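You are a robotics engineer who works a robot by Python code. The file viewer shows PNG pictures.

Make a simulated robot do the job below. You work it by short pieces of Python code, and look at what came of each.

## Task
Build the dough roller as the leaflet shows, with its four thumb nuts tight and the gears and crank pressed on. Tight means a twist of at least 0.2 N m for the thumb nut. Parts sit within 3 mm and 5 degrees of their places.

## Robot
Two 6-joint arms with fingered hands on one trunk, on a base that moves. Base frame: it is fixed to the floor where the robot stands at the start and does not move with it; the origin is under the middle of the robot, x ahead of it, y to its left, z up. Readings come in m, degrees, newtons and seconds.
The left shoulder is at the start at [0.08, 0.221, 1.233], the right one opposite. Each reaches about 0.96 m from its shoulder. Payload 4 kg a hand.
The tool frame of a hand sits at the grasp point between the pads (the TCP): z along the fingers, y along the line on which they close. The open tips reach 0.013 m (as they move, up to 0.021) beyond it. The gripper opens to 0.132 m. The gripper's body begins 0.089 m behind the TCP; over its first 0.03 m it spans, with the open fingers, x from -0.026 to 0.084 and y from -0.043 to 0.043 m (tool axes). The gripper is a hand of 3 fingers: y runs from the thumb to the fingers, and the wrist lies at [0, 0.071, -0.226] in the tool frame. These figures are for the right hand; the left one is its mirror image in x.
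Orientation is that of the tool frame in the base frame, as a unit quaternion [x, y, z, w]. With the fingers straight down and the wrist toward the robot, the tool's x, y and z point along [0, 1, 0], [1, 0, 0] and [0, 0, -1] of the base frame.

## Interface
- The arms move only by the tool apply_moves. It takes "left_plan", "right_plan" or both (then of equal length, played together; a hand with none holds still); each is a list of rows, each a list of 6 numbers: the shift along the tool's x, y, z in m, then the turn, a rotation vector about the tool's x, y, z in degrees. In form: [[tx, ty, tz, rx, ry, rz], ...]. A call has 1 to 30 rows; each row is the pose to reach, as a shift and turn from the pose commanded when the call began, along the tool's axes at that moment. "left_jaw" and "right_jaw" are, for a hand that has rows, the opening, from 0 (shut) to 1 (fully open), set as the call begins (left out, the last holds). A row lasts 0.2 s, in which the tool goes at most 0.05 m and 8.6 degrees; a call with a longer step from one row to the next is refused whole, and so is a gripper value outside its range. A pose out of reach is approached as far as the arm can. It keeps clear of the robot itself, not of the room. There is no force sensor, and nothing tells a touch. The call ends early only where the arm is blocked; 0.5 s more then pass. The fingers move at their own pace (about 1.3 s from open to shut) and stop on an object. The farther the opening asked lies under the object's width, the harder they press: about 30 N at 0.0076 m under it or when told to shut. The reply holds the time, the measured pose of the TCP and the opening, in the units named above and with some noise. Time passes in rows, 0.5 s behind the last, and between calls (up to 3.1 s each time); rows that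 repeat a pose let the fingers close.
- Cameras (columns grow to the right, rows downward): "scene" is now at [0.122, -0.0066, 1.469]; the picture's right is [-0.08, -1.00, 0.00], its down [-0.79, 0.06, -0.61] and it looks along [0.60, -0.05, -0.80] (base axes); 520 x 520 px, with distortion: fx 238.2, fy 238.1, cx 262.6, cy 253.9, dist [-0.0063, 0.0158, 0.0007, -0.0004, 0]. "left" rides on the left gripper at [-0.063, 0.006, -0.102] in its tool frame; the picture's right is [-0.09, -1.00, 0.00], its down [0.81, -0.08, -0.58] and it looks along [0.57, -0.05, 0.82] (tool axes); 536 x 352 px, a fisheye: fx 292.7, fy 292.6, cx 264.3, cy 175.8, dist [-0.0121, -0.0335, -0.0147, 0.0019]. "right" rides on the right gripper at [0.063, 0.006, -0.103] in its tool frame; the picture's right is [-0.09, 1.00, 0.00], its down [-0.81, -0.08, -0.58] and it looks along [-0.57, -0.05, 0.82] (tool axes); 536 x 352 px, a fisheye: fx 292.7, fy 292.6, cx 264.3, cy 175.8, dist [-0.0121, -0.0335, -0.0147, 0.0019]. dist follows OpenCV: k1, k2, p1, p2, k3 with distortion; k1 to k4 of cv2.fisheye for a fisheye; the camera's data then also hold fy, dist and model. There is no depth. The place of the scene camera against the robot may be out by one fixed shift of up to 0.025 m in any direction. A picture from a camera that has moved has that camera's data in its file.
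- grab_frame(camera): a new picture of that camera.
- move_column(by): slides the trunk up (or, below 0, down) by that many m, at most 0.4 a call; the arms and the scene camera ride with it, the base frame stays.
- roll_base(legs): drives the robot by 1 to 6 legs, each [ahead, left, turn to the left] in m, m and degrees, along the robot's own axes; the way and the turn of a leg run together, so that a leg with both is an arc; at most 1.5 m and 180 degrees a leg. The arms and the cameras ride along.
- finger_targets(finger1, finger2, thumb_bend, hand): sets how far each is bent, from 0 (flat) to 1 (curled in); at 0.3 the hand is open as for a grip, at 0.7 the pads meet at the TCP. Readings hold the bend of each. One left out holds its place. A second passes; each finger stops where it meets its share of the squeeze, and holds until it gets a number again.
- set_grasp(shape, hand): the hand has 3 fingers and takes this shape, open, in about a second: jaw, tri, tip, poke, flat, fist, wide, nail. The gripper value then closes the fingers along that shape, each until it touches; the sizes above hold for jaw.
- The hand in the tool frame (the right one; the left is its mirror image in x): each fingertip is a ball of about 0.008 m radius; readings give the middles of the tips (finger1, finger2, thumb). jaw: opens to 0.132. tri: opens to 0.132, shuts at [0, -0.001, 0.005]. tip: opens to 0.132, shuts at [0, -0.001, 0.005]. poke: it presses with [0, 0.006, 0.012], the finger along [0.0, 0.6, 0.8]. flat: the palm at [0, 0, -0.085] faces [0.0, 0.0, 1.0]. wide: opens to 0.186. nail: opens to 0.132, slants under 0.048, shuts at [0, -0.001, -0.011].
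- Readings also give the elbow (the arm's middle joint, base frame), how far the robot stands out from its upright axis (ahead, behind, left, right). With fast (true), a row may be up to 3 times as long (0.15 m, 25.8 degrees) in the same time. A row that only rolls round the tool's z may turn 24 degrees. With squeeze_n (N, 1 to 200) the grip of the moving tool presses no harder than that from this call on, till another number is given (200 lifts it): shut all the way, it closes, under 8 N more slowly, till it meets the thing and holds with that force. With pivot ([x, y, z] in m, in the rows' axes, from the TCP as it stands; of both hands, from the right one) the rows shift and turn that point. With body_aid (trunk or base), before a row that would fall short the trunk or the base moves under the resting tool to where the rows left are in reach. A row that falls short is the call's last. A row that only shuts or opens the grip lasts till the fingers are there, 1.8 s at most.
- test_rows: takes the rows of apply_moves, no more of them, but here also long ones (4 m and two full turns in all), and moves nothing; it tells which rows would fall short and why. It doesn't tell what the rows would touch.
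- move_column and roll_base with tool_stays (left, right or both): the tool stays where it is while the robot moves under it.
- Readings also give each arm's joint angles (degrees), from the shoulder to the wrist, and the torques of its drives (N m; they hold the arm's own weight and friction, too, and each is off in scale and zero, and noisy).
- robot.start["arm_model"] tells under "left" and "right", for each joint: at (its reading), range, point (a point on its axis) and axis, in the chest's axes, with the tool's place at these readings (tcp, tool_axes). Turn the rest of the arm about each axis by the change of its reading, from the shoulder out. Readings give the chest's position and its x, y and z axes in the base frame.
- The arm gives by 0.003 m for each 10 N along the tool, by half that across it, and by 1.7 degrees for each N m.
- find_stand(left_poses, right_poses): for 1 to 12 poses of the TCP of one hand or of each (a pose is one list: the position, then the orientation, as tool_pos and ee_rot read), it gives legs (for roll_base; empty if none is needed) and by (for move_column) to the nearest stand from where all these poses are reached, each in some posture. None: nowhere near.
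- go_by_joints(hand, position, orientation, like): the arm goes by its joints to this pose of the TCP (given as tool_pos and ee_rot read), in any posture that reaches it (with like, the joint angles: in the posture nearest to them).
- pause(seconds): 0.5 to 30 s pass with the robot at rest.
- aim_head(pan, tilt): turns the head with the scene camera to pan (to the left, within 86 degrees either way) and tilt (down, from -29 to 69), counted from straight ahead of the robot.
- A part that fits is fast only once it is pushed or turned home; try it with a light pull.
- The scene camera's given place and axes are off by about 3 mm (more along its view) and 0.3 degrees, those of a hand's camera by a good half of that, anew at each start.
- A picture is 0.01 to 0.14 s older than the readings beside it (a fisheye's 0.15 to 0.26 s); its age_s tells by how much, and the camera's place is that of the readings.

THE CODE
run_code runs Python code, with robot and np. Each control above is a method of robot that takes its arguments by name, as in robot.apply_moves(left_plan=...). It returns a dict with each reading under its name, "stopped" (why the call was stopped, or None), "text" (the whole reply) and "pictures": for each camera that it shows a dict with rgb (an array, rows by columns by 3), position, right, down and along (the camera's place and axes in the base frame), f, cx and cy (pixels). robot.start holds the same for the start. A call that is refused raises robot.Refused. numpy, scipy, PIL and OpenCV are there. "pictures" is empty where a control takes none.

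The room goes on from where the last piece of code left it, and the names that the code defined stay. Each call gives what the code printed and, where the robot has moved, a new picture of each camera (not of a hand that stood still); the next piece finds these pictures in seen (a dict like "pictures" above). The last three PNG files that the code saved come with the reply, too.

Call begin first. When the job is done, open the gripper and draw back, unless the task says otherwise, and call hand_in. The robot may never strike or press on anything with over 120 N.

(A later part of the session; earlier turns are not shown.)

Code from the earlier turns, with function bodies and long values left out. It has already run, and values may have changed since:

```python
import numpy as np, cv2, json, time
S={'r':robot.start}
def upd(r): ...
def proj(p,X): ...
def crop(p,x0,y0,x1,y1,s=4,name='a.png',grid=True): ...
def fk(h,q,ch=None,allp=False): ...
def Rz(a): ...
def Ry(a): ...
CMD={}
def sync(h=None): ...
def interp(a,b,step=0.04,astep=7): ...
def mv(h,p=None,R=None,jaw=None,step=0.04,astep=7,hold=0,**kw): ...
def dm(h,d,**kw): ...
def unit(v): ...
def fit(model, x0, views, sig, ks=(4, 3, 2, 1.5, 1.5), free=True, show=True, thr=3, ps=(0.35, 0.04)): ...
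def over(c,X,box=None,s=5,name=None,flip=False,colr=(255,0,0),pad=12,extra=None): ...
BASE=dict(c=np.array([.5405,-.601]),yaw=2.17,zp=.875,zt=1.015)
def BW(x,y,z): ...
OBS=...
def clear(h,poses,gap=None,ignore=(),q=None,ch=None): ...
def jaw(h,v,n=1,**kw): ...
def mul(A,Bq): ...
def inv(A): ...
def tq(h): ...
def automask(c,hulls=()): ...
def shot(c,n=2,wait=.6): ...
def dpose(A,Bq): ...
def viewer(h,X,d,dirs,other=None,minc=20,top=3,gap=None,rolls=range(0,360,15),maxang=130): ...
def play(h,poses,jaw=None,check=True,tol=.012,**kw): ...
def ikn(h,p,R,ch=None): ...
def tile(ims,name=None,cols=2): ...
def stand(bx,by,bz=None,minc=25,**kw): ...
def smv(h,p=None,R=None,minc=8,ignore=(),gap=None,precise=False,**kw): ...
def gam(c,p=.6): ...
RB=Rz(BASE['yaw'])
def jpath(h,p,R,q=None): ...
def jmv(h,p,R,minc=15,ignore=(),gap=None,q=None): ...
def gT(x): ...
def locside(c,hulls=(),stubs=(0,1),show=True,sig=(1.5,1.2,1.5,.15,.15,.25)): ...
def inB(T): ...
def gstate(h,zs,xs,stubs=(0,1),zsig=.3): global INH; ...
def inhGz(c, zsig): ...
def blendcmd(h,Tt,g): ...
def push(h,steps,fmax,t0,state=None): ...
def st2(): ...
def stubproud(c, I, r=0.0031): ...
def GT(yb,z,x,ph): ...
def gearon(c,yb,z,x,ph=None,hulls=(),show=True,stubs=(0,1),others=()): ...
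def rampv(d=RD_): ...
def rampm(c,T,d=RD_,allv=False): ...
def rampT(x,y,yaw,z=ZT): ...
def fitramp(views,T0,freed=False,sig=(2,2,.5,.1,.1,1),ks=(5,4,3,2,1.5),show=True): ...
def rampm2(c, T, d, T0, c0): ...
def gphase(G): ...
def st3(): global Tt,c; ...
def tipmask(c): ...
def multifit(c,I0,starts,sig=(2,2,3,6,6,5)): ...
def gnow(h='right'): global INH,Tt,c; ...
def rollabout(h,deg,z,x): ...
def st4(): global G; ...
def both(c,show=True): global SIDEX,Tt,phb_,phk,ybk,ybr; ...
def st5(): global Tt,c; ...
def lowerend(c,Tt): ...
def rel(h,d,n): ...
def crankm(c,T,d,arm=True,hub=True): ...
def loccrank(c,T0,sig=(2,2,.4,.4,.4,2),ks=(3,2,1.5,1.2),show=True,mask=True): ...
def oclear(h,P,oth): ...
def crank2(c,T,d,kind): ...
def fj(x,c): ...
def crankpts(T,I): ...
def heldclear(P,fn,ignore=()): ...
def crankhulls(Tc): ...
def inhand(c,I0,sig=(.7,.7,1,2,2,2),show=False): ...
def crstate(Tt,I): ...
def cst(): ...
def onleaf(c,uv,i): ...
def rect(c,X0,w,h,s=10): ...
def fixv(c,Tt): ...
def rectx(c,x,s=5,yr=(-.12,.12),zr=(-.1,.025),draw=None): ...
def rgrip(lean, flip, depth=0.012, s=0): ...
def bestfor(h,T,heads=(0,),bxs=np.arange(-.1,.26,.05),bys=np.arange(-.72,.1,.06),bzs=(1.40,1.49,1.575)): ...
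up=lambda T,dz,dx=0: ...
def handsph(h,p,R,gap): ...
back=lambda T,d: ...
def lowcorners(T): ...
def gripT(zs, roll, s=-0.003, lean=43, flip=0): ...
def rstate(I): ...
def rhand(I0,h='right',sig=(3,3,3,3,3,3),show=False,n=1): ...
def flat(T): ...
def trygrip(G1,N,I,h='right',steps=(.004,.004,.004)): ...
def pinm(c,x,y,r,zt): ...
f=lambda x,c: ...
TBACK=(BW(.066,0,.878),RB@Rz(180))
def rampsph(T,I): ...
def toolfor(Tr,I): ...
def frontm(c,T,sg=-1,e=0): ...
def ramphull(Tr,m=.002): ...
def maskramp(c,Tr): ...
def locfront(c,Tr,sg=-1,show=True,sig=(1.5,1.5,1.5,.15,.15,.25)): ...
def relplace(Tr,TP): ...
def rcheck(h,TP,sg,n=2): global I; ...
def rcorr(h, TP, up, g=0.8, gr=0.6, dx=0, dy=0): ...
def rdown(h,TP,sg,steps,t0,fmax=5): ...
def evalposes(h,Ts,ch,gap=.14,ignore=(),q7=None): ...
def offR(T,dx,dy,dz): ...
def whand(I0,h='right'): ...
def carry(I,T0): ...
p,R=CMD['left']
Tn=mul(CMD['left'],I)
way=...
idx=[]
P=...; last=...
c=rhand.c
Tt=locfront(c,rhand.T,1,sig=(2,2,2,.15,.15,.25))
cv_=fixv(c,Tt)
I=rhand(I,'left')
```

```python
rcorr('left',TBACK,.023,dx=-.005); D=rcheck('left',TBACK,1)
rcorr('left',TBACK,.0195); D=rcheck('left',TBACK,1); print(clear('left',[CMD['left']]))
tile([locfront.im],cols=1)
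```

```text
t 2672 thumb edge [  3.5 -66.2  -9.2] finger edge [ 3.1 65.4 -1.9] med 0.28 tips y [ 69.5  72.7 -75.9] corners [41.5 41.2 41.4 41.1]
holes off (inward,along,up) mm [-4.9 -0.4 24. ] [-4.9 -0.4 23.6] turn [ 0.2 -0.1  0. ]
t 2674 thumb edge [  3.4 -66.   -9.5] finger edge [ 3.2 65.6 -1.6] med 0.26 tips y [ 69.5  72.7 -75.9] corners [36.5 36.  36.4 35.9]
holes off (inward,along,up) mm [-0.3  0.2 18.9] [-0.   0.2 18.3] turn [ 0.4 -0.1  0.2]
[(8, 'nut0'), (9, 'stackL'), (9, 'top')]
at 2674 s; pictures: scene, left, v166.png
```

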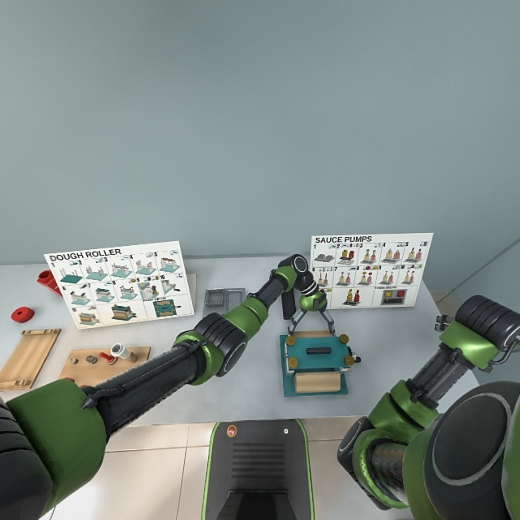

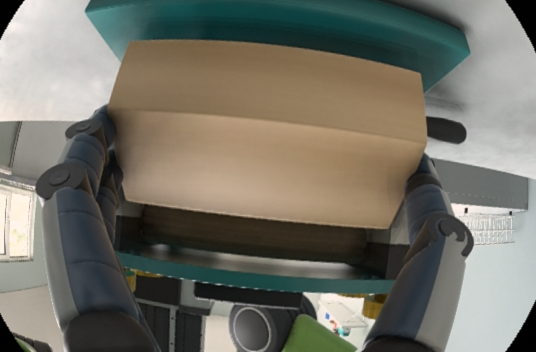

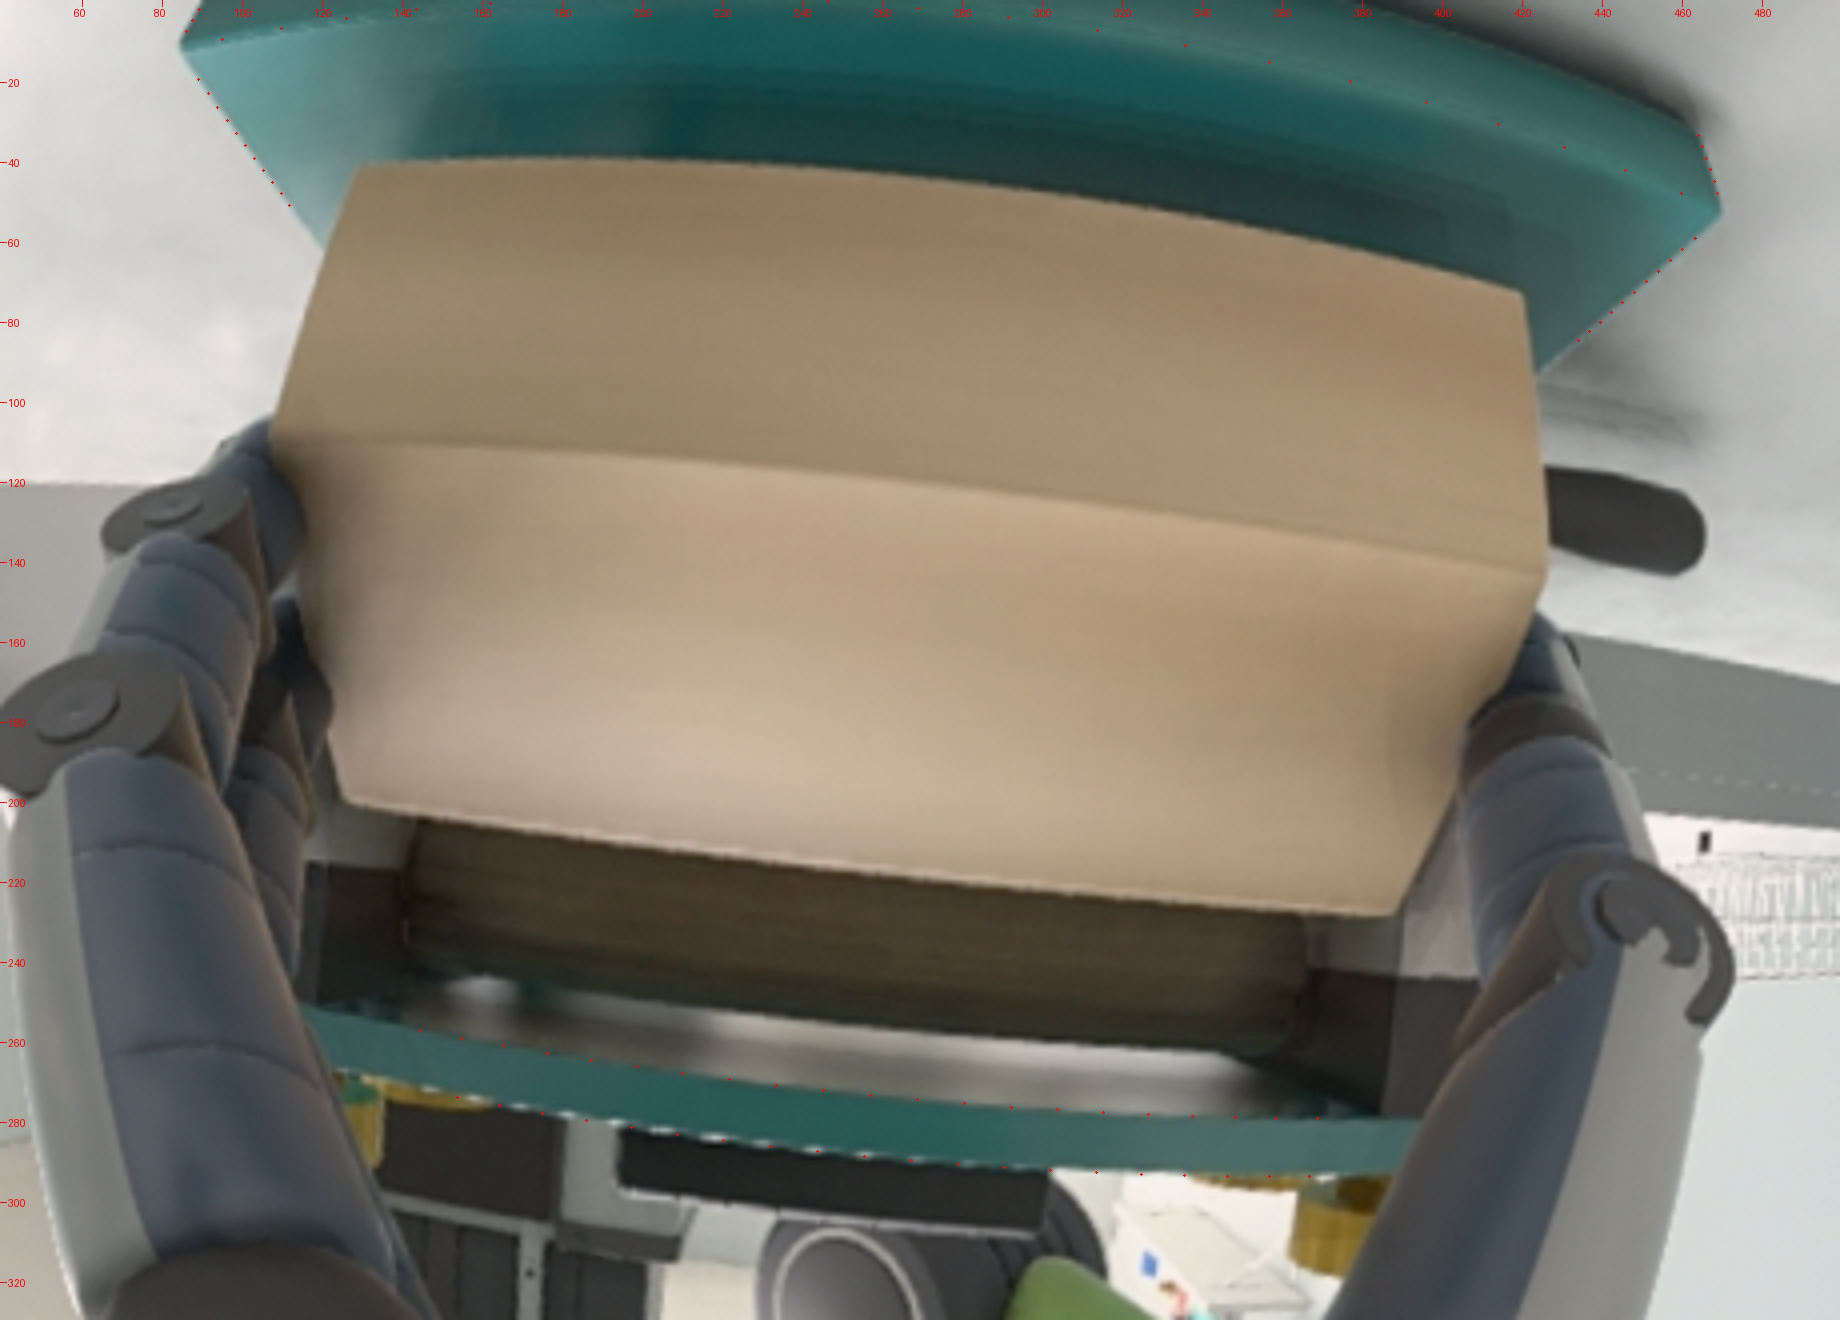

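```python
dm('left',(0,0,-.0015),step=.002); t0=tq('left')
rdown('left',TBACK,1,[.002]*4,t0,fmax=4.5)
```

```text
F [ 0.1  0.  -0.   0.   0.   0. ] err [-1.  -2.8 -0.1]
t 2676 thumb edge [  3.4 -66.2  -9.5] finger edge [ 3.1 65.4 -1.7] med 0.19 tips y [ 69.5  72.7 -75.9] corners [33.9 33.4 33.8 33.4]
holes off (inward,along,up) mm [-0.3  0.6 16. ] [-0.1  0.7 15.6] turn [ 0.3 -0.   0.2]
F [ 0.  -0.1 -0.1  0.   0.   0. ] err [ 0.3 -2.1 -0.3]
t 2677 thumb edge [  3.3 -65.9  -9.6] finger edge [ 3.3 65.6 -1.5] med 0.23 tips y [ 69.5  72.7 -75.9] corners [32.  31.4 31.9 31.3]
holes off (inward,along,up) mm [-0.4  0.6 13.6] [ 0.2  0.6 13. ] turn [ 0.4 -0.1  0.4]
F [-0.  -0.1 -0.1  0.   0.   0. ] err [-1.  -2.2 -1.8]
t 2678 thumb edge [  3.2 -66.1 -10. ] finger edge [ 3.1 65.4 -1.8] med 0.23 tips y [ 69.5  72.7 -75.9] corners [29.3 28.6 29.1 28.4]
holes off (inward,along,up) mm [-0.7  0.9 11.6] [-0.1  0.9 11. ] turn [ 0.4 -0.2  0.4]
F [ 0.3  0.4 -0.1 -0.1  0.   0.1] err [ 0.5 -3.1  0.3]
t 2679 thumb edge [  2.4 -63.6 -12.9] finger edge [ 3.4 67.6 -0.2] med 0.44 tips y [ 69.5  72.7 -75.9] corners [30.6 27.7 29.7 26.8]
holes off (inward,along,up) mm [-2.  -0.4 11.3] [ 1.  -0.3  9.3] turn [ 1.5 -1.1  2.1]
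at 2679 s; pictures: scene, left
```

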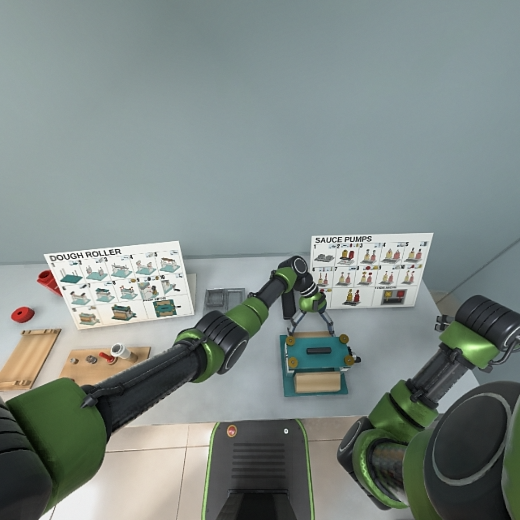

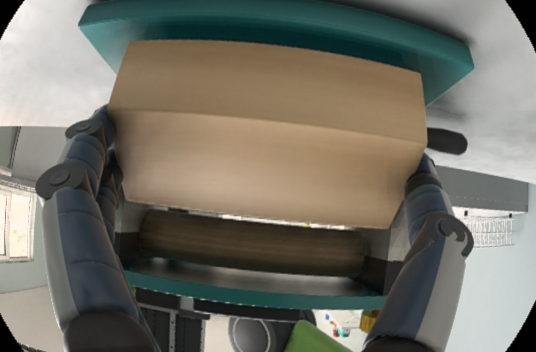

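```python
I=inv(gripT(-.0057,3.4,s=-.0033,flip=1)); D=rcheck('left',TBACK,1,3); D=rcheck('left',TBACK,1,3)
tile([fitramp.ims[0]],cols=1)
```

```text
t 2680 thumb edge [  2.6 -64.5 -11.7] finger edge [ 2.2 67.2 -4.9] med 0.20 tips y [ 69.5  72.7 -75.9] corners [29.8 30.  28.8 28.9]
holes off (inward,along,up) mm [-2.4 -1.7 11. ] [-2.7 -1.7 10.7] turn [ 0.2 -1.4 -0.2]
t 2680 thumb edge [  2.6 -64.4 -11.7] finger edge [ 2.1 67.2 -5. ] med 0.19 tips y [ 69.5  72.7 -75.9] corners [29.9 30.1 28.8 29. ]
holes off (inward,along,up) mm [-2.4 -1.7 11. ] [-2.7 -1.7 10.8] turn [ 0.1 -1.4 -0.2]
at 2680 s; pictures: scene, v167.png
```

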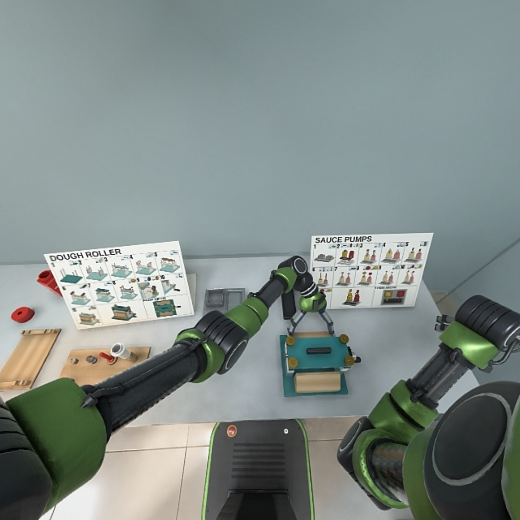

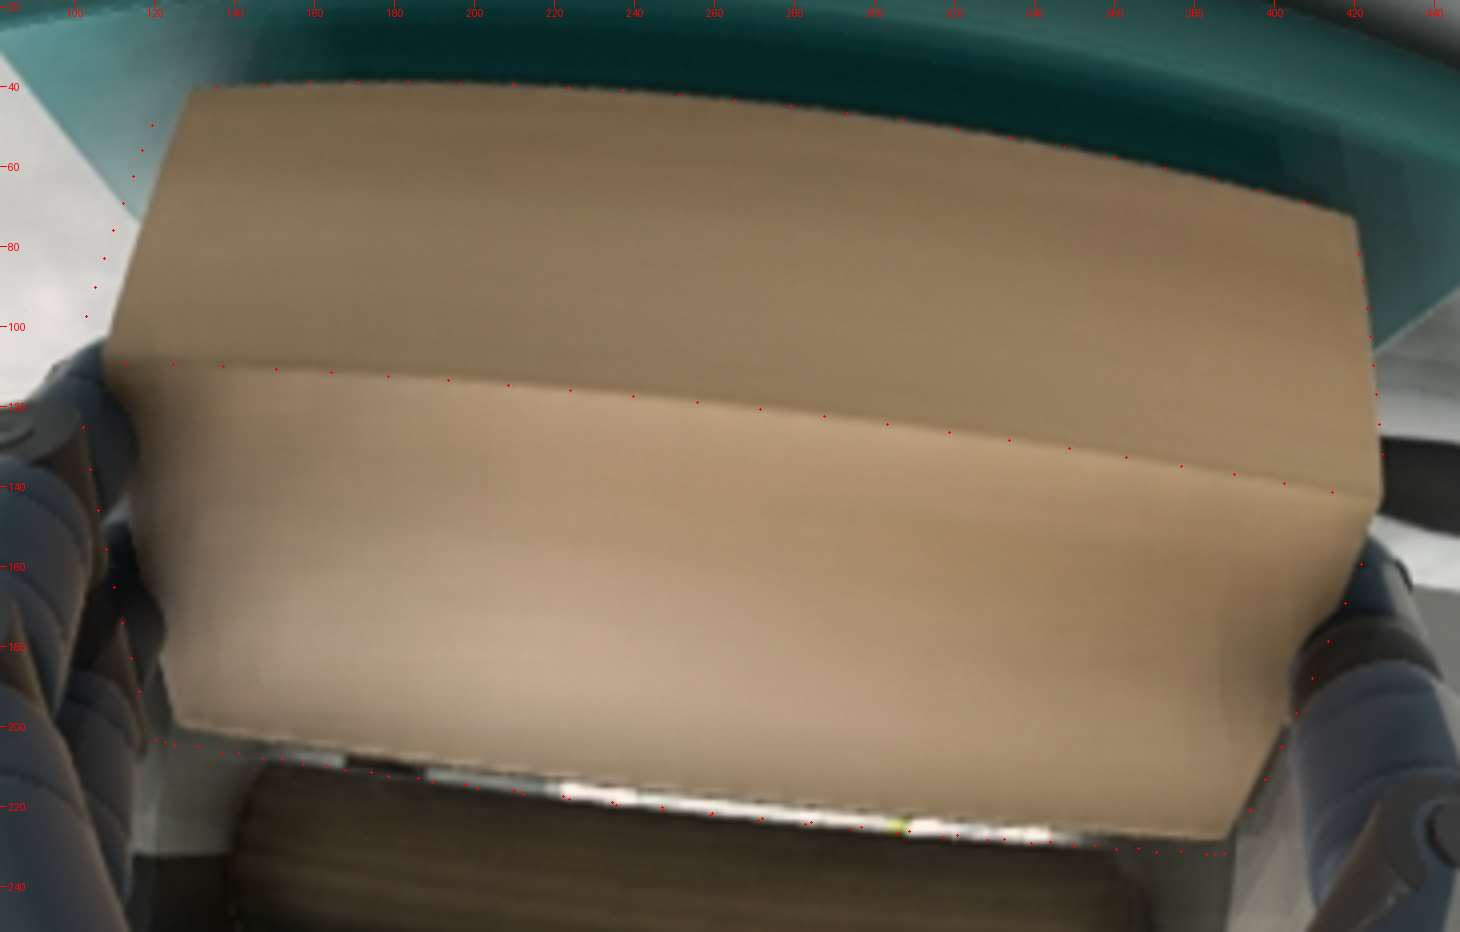

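```python
def rhand(I0,h='right',sig=(1.5,1.5,1.5,1.5,1.5,1.5),show=False,n=1,ks=(2.5,2,1.5,1.2)):
    c=shot(h,n); automask(c); T,_=fitramp([c],mul(c['T'],I0),sig=sig,show=show,ks=ks); I=mul(inv(c['T']),T); rhand.c=c; rhand.T=T
    tp=np.array(S['r'][h+'_fingertips']); print('t %.0f'%S['r']['time_s'],rstate(I),'med %.2f'%fit.med,'tips y',np.round(tp[:,1]*1e3,1),'corners',lowcorners(T)); return I
I=inv(gripT(-.0055,3.4,s=-.0033,flip=1)); I=(I[0]+[0,-.0002,0],I[1]); D=rcheck('left',TBACK,1,2); im=fitramp.ims[0]
if abs(D[0][0])<.0012:
    rdown('left',TBACK,1,[.003,.003,.002,.002,.002,.002,.002,.002],t0,fmax=6)
tile([im,fitramp.ims[0]],cols=1)
```

```text
t 2681 thumb edge [  3.5 -66.   -9.2] finger edge [ 3.3 65.6 -1.5] med 0.33 tips y [ 69.5  72.7 -75.9] corners [28.2 27.9 27.9 27.6]
holes off (inward,along,up) mm [-0.7  0.   9.3] [-0.4  0.   8.9] turn [ 0.3 -0.4  0.2]
F [-0.1 -0.1 -0.1 -0.  -0.   0. ] err [ 0.5 -2.3 -1.2]
t 2682 thumb edge [  3.6 -66.   -8.8] finger edge [ 3.3 65.6 -1.3] med 0.21 tips y [ 67.9  70.1 -73.4] corners [24.2 23.8 24.2 23.8]
holes off (inward,along,up) mm [-0.7 -0.5  5.8] [-0.5 -0.5  5.4] turn [0.3 0.1 0.1]
F [ 1.5 -3.5  1.1 -0.   0.1 -0. ] err [-0.7 -3.1 -0.7]
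t 2684 thumb edge [  2.  -64.2 -10.3] finger edge [ 3.9 67.3 -0.9] med 0.23 tips y [ 67.8  69.2 -70.5] corners [22.1 21.2 21.4 20.6]
holes off (inward,along,up) mm [-0.4 -0.9  3.9] [ 1.8 -0.8  3.3] turn [ 0.5 -0.9  1.6]
F [ 1.2 -3.2  4.3 -0.  -0.  -0.1] err [-0.4 -2.9  0.8]
t 2686 thumb edge [  2.1 -64.2 -10.5] finger edge [ 3.8 67.3 -1.1] med 0.26 tips y [ 67.8  69.2 -70.5] corners [21.9 20.7 20.9 19.7]
holes off (inward,along,up) mm [-0.3 -0.7  3.8] [ 1.8 -0.7  3. ] turn [ 0.6 -1.3  1.5]
F [ 1.9 -2.4  8.3 -0.2  0.2  0.2] err [ 0.6 -3.   1.9]
t 2687 thumb edge [  1.9 -62.6 -11.8] finger edge [ 4.4 68.5  2. ] med 0.32 tips y [ 67.8  69.2 -70.5] corners [22.2 18.8 21.  17.7]
holes off (inward,along,up) mm [-1.8 -0.7  3.3] [ 2.2 -0.5  1. ] turn [ 1.7 -1.4  2.9]
contact
at 2687 s; pictures: scene, left, v168.png
```

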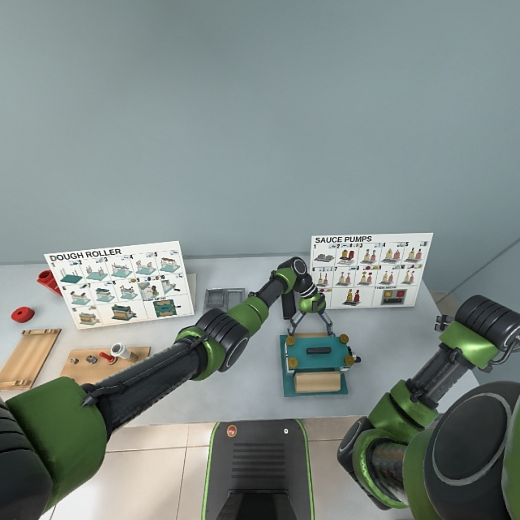

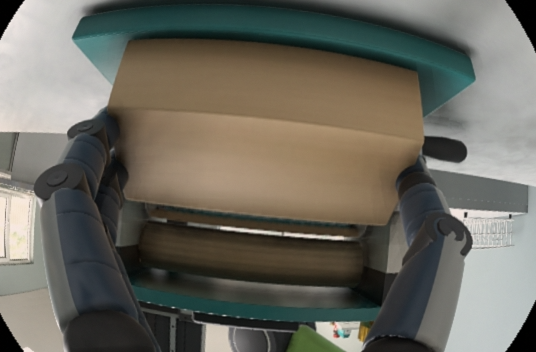

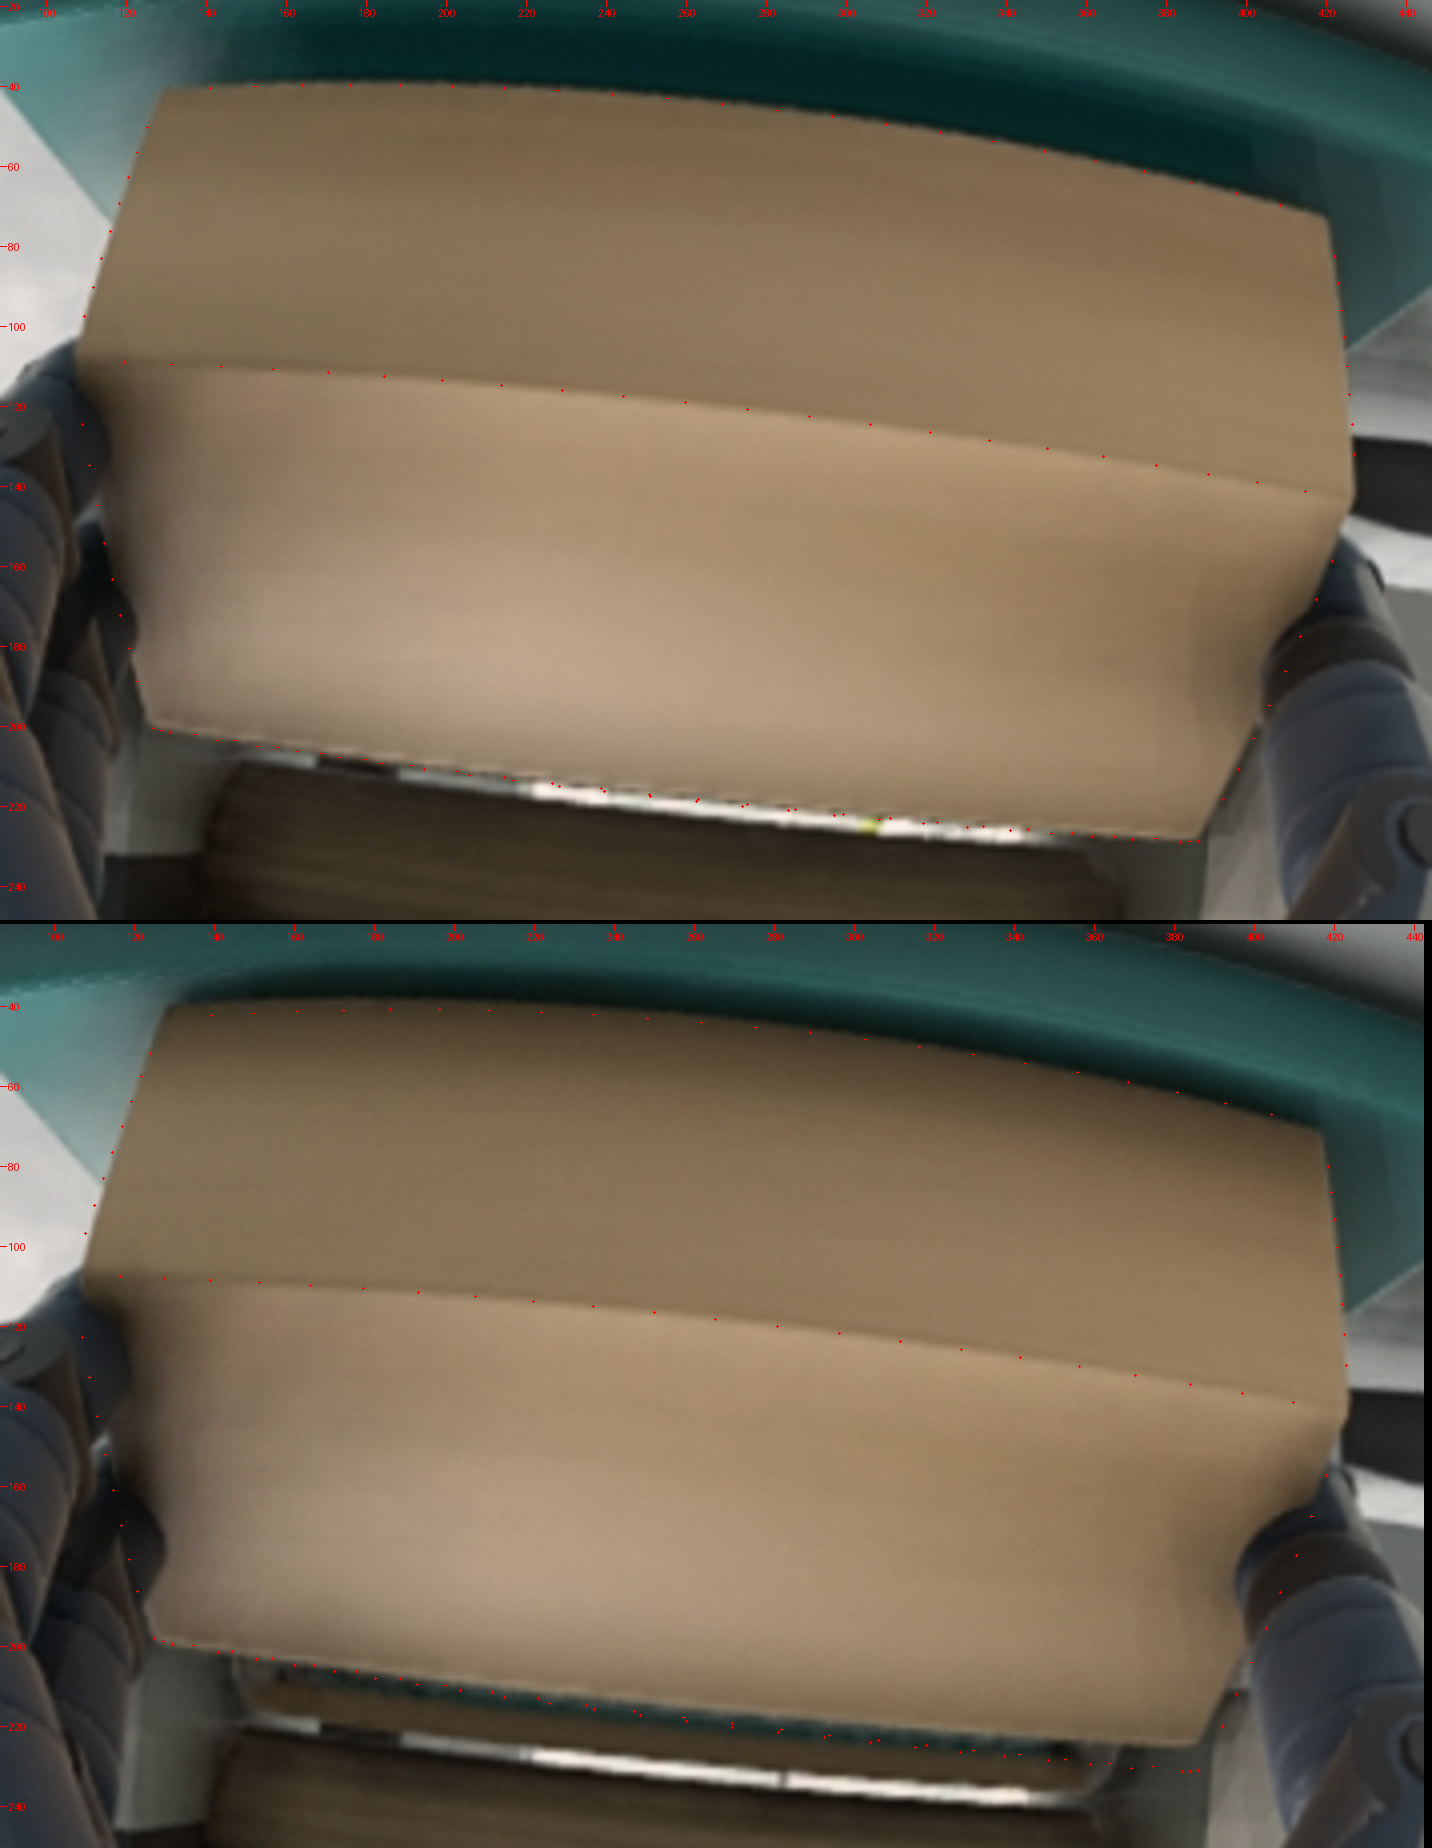

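```python
for up_ in (0,.002):
    I=mul(inv(rcheck.Tt),offR(TBACK,0,0,up_)); D=rcheck('left',TBACK,1,3)
tile([fitramp.ims[0]],cols=1)
```

```text
t 2688 thumb edge [  3.8 -65.8  -6.5] finger edge [ 2.9 65.9 -1.2] med 0.25 tips y [ 68.1  69.2 -70.5] corners [18.9 19.  19.1 19.2]
holes off (inward,along,up) mm [ 0.2 -0.4  0.9] [-0.8 -0.4  0.7] turn [ 0.1  0.3 -0.7]
t 2688 thumb edge [  3.6 -65.5  -7. ] finger edge [ 3.2 66.2 -0.8] med 0.23 tips y [ 68.1  69.2 -70.5] corners [19.2 19.2 19.1 19.1]
holes off (inward,along,up) mm [ 0.1 -0.4  1.1] [-0.3 -0.4  0.8] turn [ 0.2 -0.1 -0.3]
at 2688 s; pictures: scene, v169.png
```

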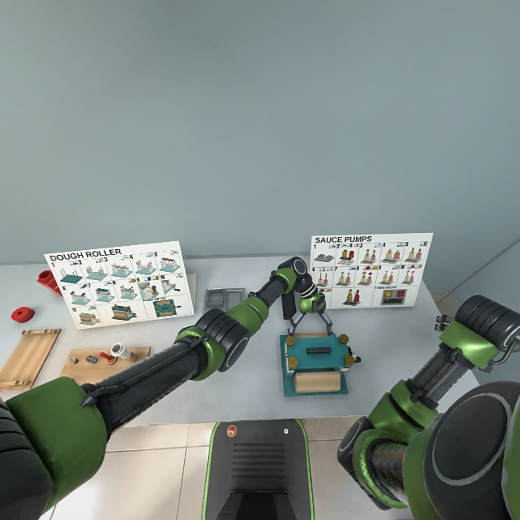

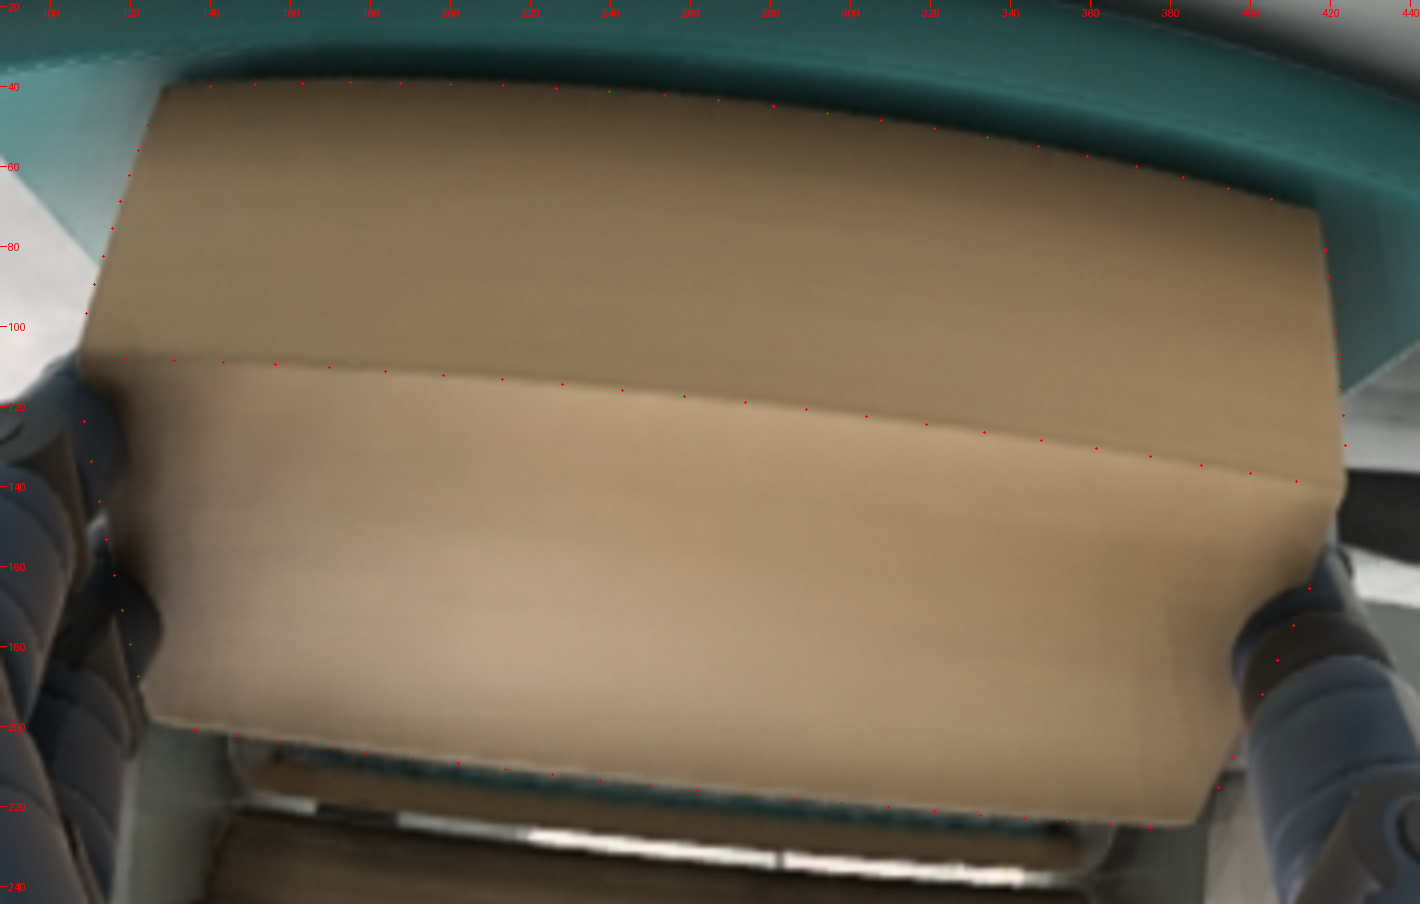

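```python
rdown('left',TBACK,1,[.002],t0,fmax=15)
dm('left',(0,0,.005),step=.003); jaw('left',.92)
I=mul(inv(rcheck.Tt),TBACK); D=rcheck('left',TBACK,1,3)
sync('left'); T=(CMD['left'][0]+RB@np.array([.022,0,.045]),CMD['left'][1]); print(clear('left',interp(CMD['left'],T,.01,3)),ikn('left',*T)[1])
mv('left',*T,step=.012)
I=mul(inv(CMD['left']),TBACK); I=rhand(I,'left',ks=(6,4,3,2,1.5)); D=rcheck('left',TBACK,1,3)
OBS['rampB']=(BW(.066,0,0)[:2],BASE['yaw'],(.022,.066),.92); OBS['rampBb']=(BW(.056,0,0)[:2],BASE['yaw'],(.012,.066),.946)
tile([locfront.im],cols=1)
```

```text
F [ 1.4  0.8 14.1 -0.2  0.2  0.2] err [ 0.6 -3.1  3.6]
t 2689 thumb edge [  4.1 -65.7  -6.5] finger edge [ 3.1 66.1 -1.5] med 0.27 tips y [ 68.3  69.2 -70.5] corners [18.9 19.  19.1 19.1]
holes off (inward,along,up) mm [ 0.4 -0.5  0.8] [-0.9 -0.5  0.7] turn [ 0.1  0.2 -0.9]
t 2692 thumb edge [  2.7 -65.7  -8.3] finger edge [ 1.7 65.9 -1.1] med 0.29 tips y [ 93.9  93.8 -93.4] corners [18.9 18.7 19.  18.9]
holes off (inward,along,up) mm [ 0.8 -0.6  0.9] [ 0.3 -0.6  0.7] turn [ 0.2  0.3 -0.3]
[(18, 'nut0'), (20, 'nut1'), (20, 'stackL')] 23.88641945066503
t 2694 thumb edge [-12.6 -68.9  40.3] finger edge [-14.   62.7  46.9] med 0.14 tips y [ 93.9  93.8 -93.4] corners [17.8 17.9 18.3 18.5]
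t 2695 thumb edge [-12.6 -68.9  40.2] finger edge [-14.   62.7  46.9] med 0.13 tips y [ 93.9  93.8 -93.4] corners [17.8 17.9 18.4 18.5]
holes off (inward,along,up) mm [ 1.5 -0.6  0.1] [ 1.  -0.6 -0. ] turn [ 0.1  0.7 -0.3]
at 2695 s; pictures: scene, left, v170.png
```

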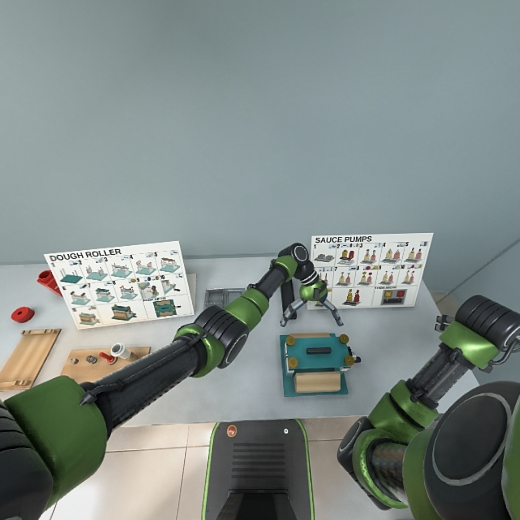

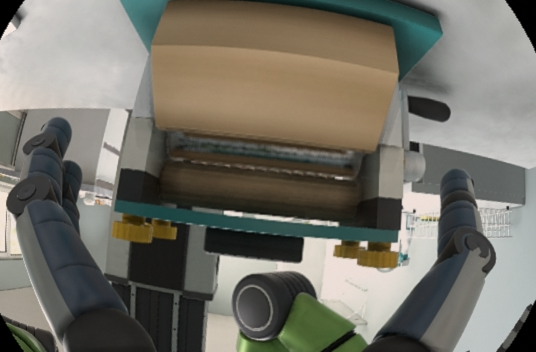

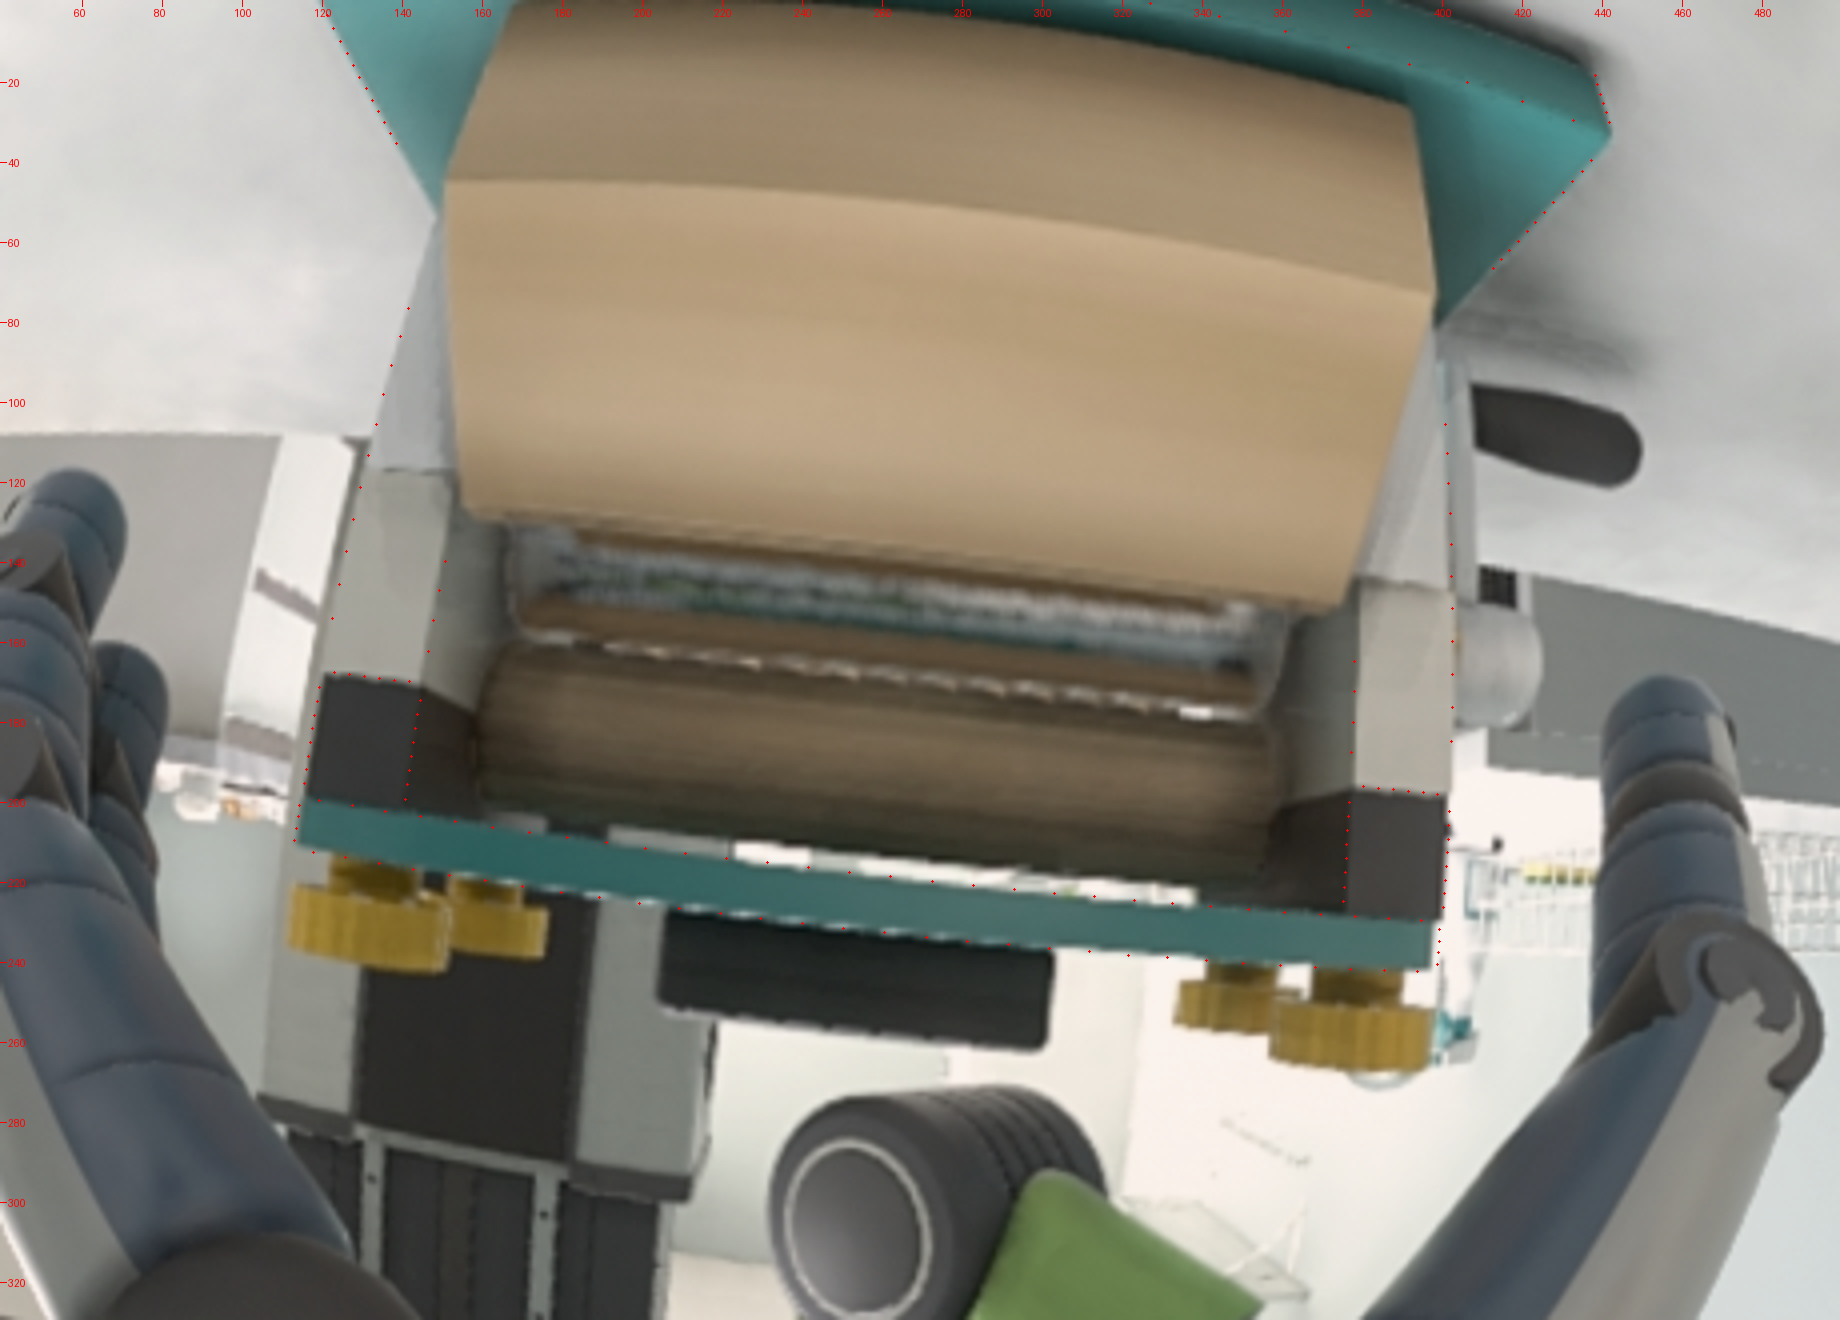

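```python
T=(CMD['left'][0]+np.array([-.0,0.01,.09]),Rz(0)@Ry(-12)@CMD['left'][1]); Pq=interp(CMD['left'],T,.015,3); print(T[1][:,2],clear('left',Pq),[round(ikn('left',*x)[1]) for x in Pq])
if clear('left',Pq)[0][0]>15 and min(ikn('left',*x)[1] for x in Pq)>5:
    play('left',Pq); upd(robot.set_grasp(shape='jaw',hand='left')); sync('left')
    qL=np.array([10,-3,0,128,58,-98,80.]); pL,RL=fk('left',qL); Pj,_=jpath('left',pL,RL,qL); print(pL,clear('left',Pj))
```

```text
[-0.5452  0.03   -0.8378] [(35, 'nut0'), (38, 'stackL'), (38, 'top')] [22, 21, 19, 18, 17, 16, 15]
[ 0.7353 -0.2644  1.1135] [(60, 'nut0'), (67, 'nut1'), (72, 'rod0')]
at 2698 s; pictures: scene, left
```

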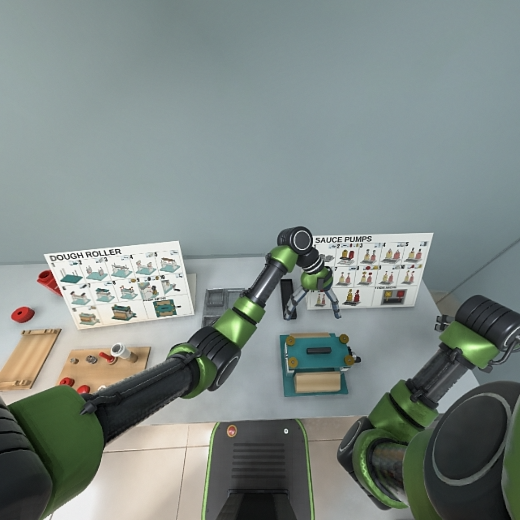

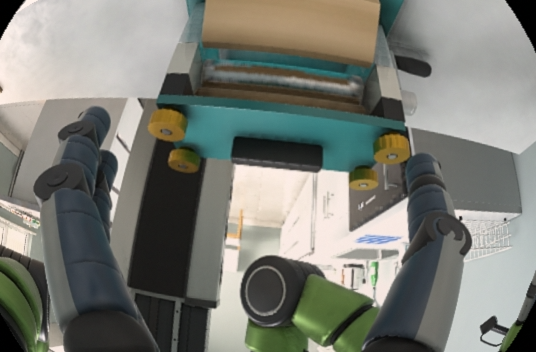

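```python
jmv('left',pL,RL,minc=30,q=qL)
stand(.1,-.55,1.575)
X=BW(0,-.02,.94)
VA=viewer('left',X,.27,[unit([0,0,-1]),unit([.05,-.05,-1])],minc=35,maxang=120)
VB=viewer('left',BW(0,.07,.93),.23,[RB@unit([a,-1,-b]) for a in (0,.1) for b in (.3,.45,.6)],minc=25,maxang=120)
```

```text
ride [(91, 'leaf00'), (143, 'nut3')]
base [0.1001, -0.5508, -0.1] [0.1028, -0.5539, 1.576] [1.0, 0.0013, -0.0001] [0.553, 0.29, 0.328, 0.611]
[ 0.5406 -0.6127  1.0882] 26 (55, 'nut0') [ 0.0499 -0.0499 -0.9975] 180 11
[ 0.5406 -0.6144  1.0883] 26 (55, 'nut0') [ 0.0499 -0.0499 -0.9975] 195 12
[ 0.548  -0.6201  1.0883] 31 (57, 'handle') [ 0.  0. -1.] 180 13
[ 0.541  -0.4375  0.9849] 22 (31, 'nut0') [ 0.0325 -0.8569 -0.5145] 270 49
[ 0.5309 -0.4318  0.9734] 20 (34, 'table') [ 0.1251 -0.9041 -0.4087] 270 57
[ 0.5408 -0.4317  0.9736] 19 (35, 'table') [ 0.0345 -0.9113 -0.4104] 270 56
at 2705 s; pictures: scene, right, left
```

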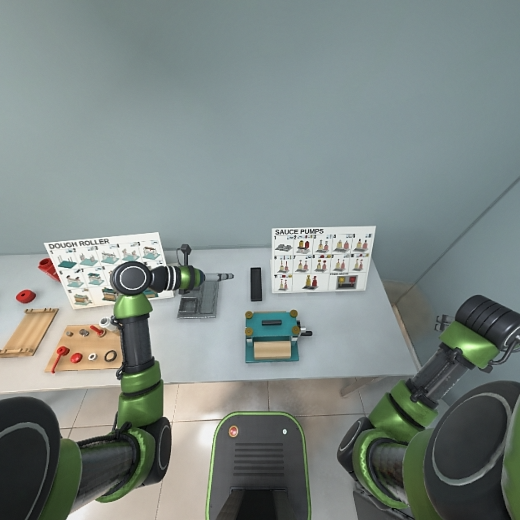

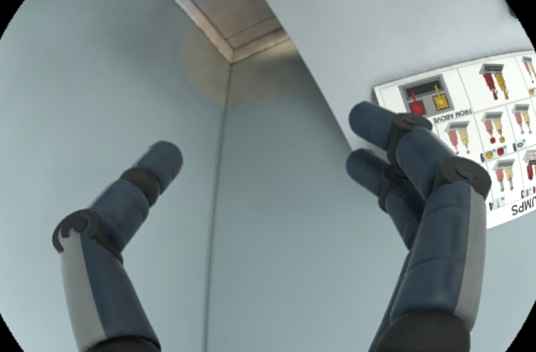

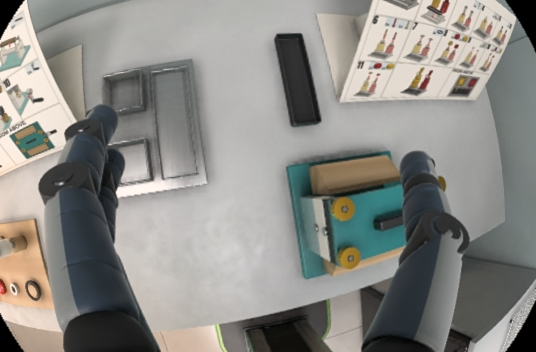

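```python
p,R=VA[2]; jmv('left',p+[0,0,.02],R,minc=35); cT=shot('left',3)
p,R=VB[0]; jmv('left',p+[0,.02,.12],R,minc=35); smv('left',p,R,minc=25); cS=shot('left',3)
smv('left',p+[0,.02,.12],R,minc=25)
tile([crop(gam(cT,.8),110,30,430,330,3,None),crop(gam(cS,.8),110,30,430,330,3,None)])
```

```text
Traceback (most recent call last):
  File "code314", line 2, in <module>
    p,R=VB[0]; jmv('left',p+[0,.02,.12],R,minc=35); smv('left',p,R,minc=25); cS=shot('left',3)
               ~~~^^^^^^^^^^^^^^^^^^^^^^^^^^^^^^^^
  File "code188", line 14, in jmv
    if c[0][0]<minc: raise Exception('too close %s'%c)
                     ^^^^^^^^^^^^^^^^^^^^^^^^^^^^^^^^^
Exception: too close [(23, 'handle'), (29, 'nut0'), (34, 'nut2')]
at 2708 s; pictures: scene, left
```

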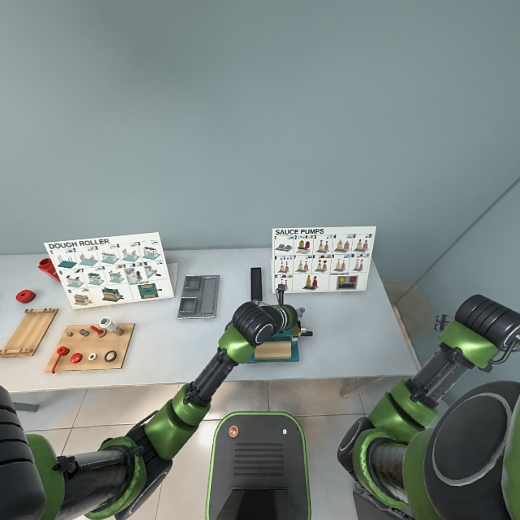

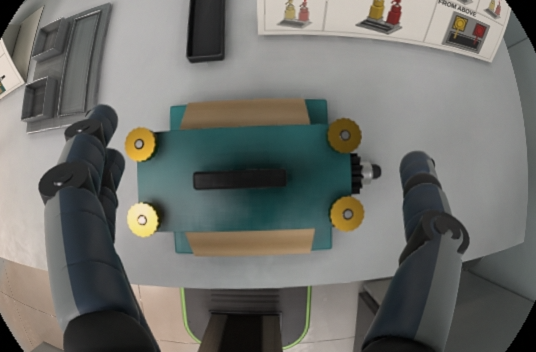

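```python
smv('left',CMD['left'][0]+[0,.2,0.01],minc=35)
p,R=VB[0]; jmv('left',p+[0,.03,.11],R,minc=35); smv('left',p,R,minc=25); cS=shot('left',3)
smv('left',p+[0,.03,.12],R,minc=25)
tile([crop(gam(cT,.8),110,30,430,330,3,None),crop(gam(cS,.8),110,30,430,330,3,None)])
```

```text
at 2715 s; pictures: scene, left, v171.png
```

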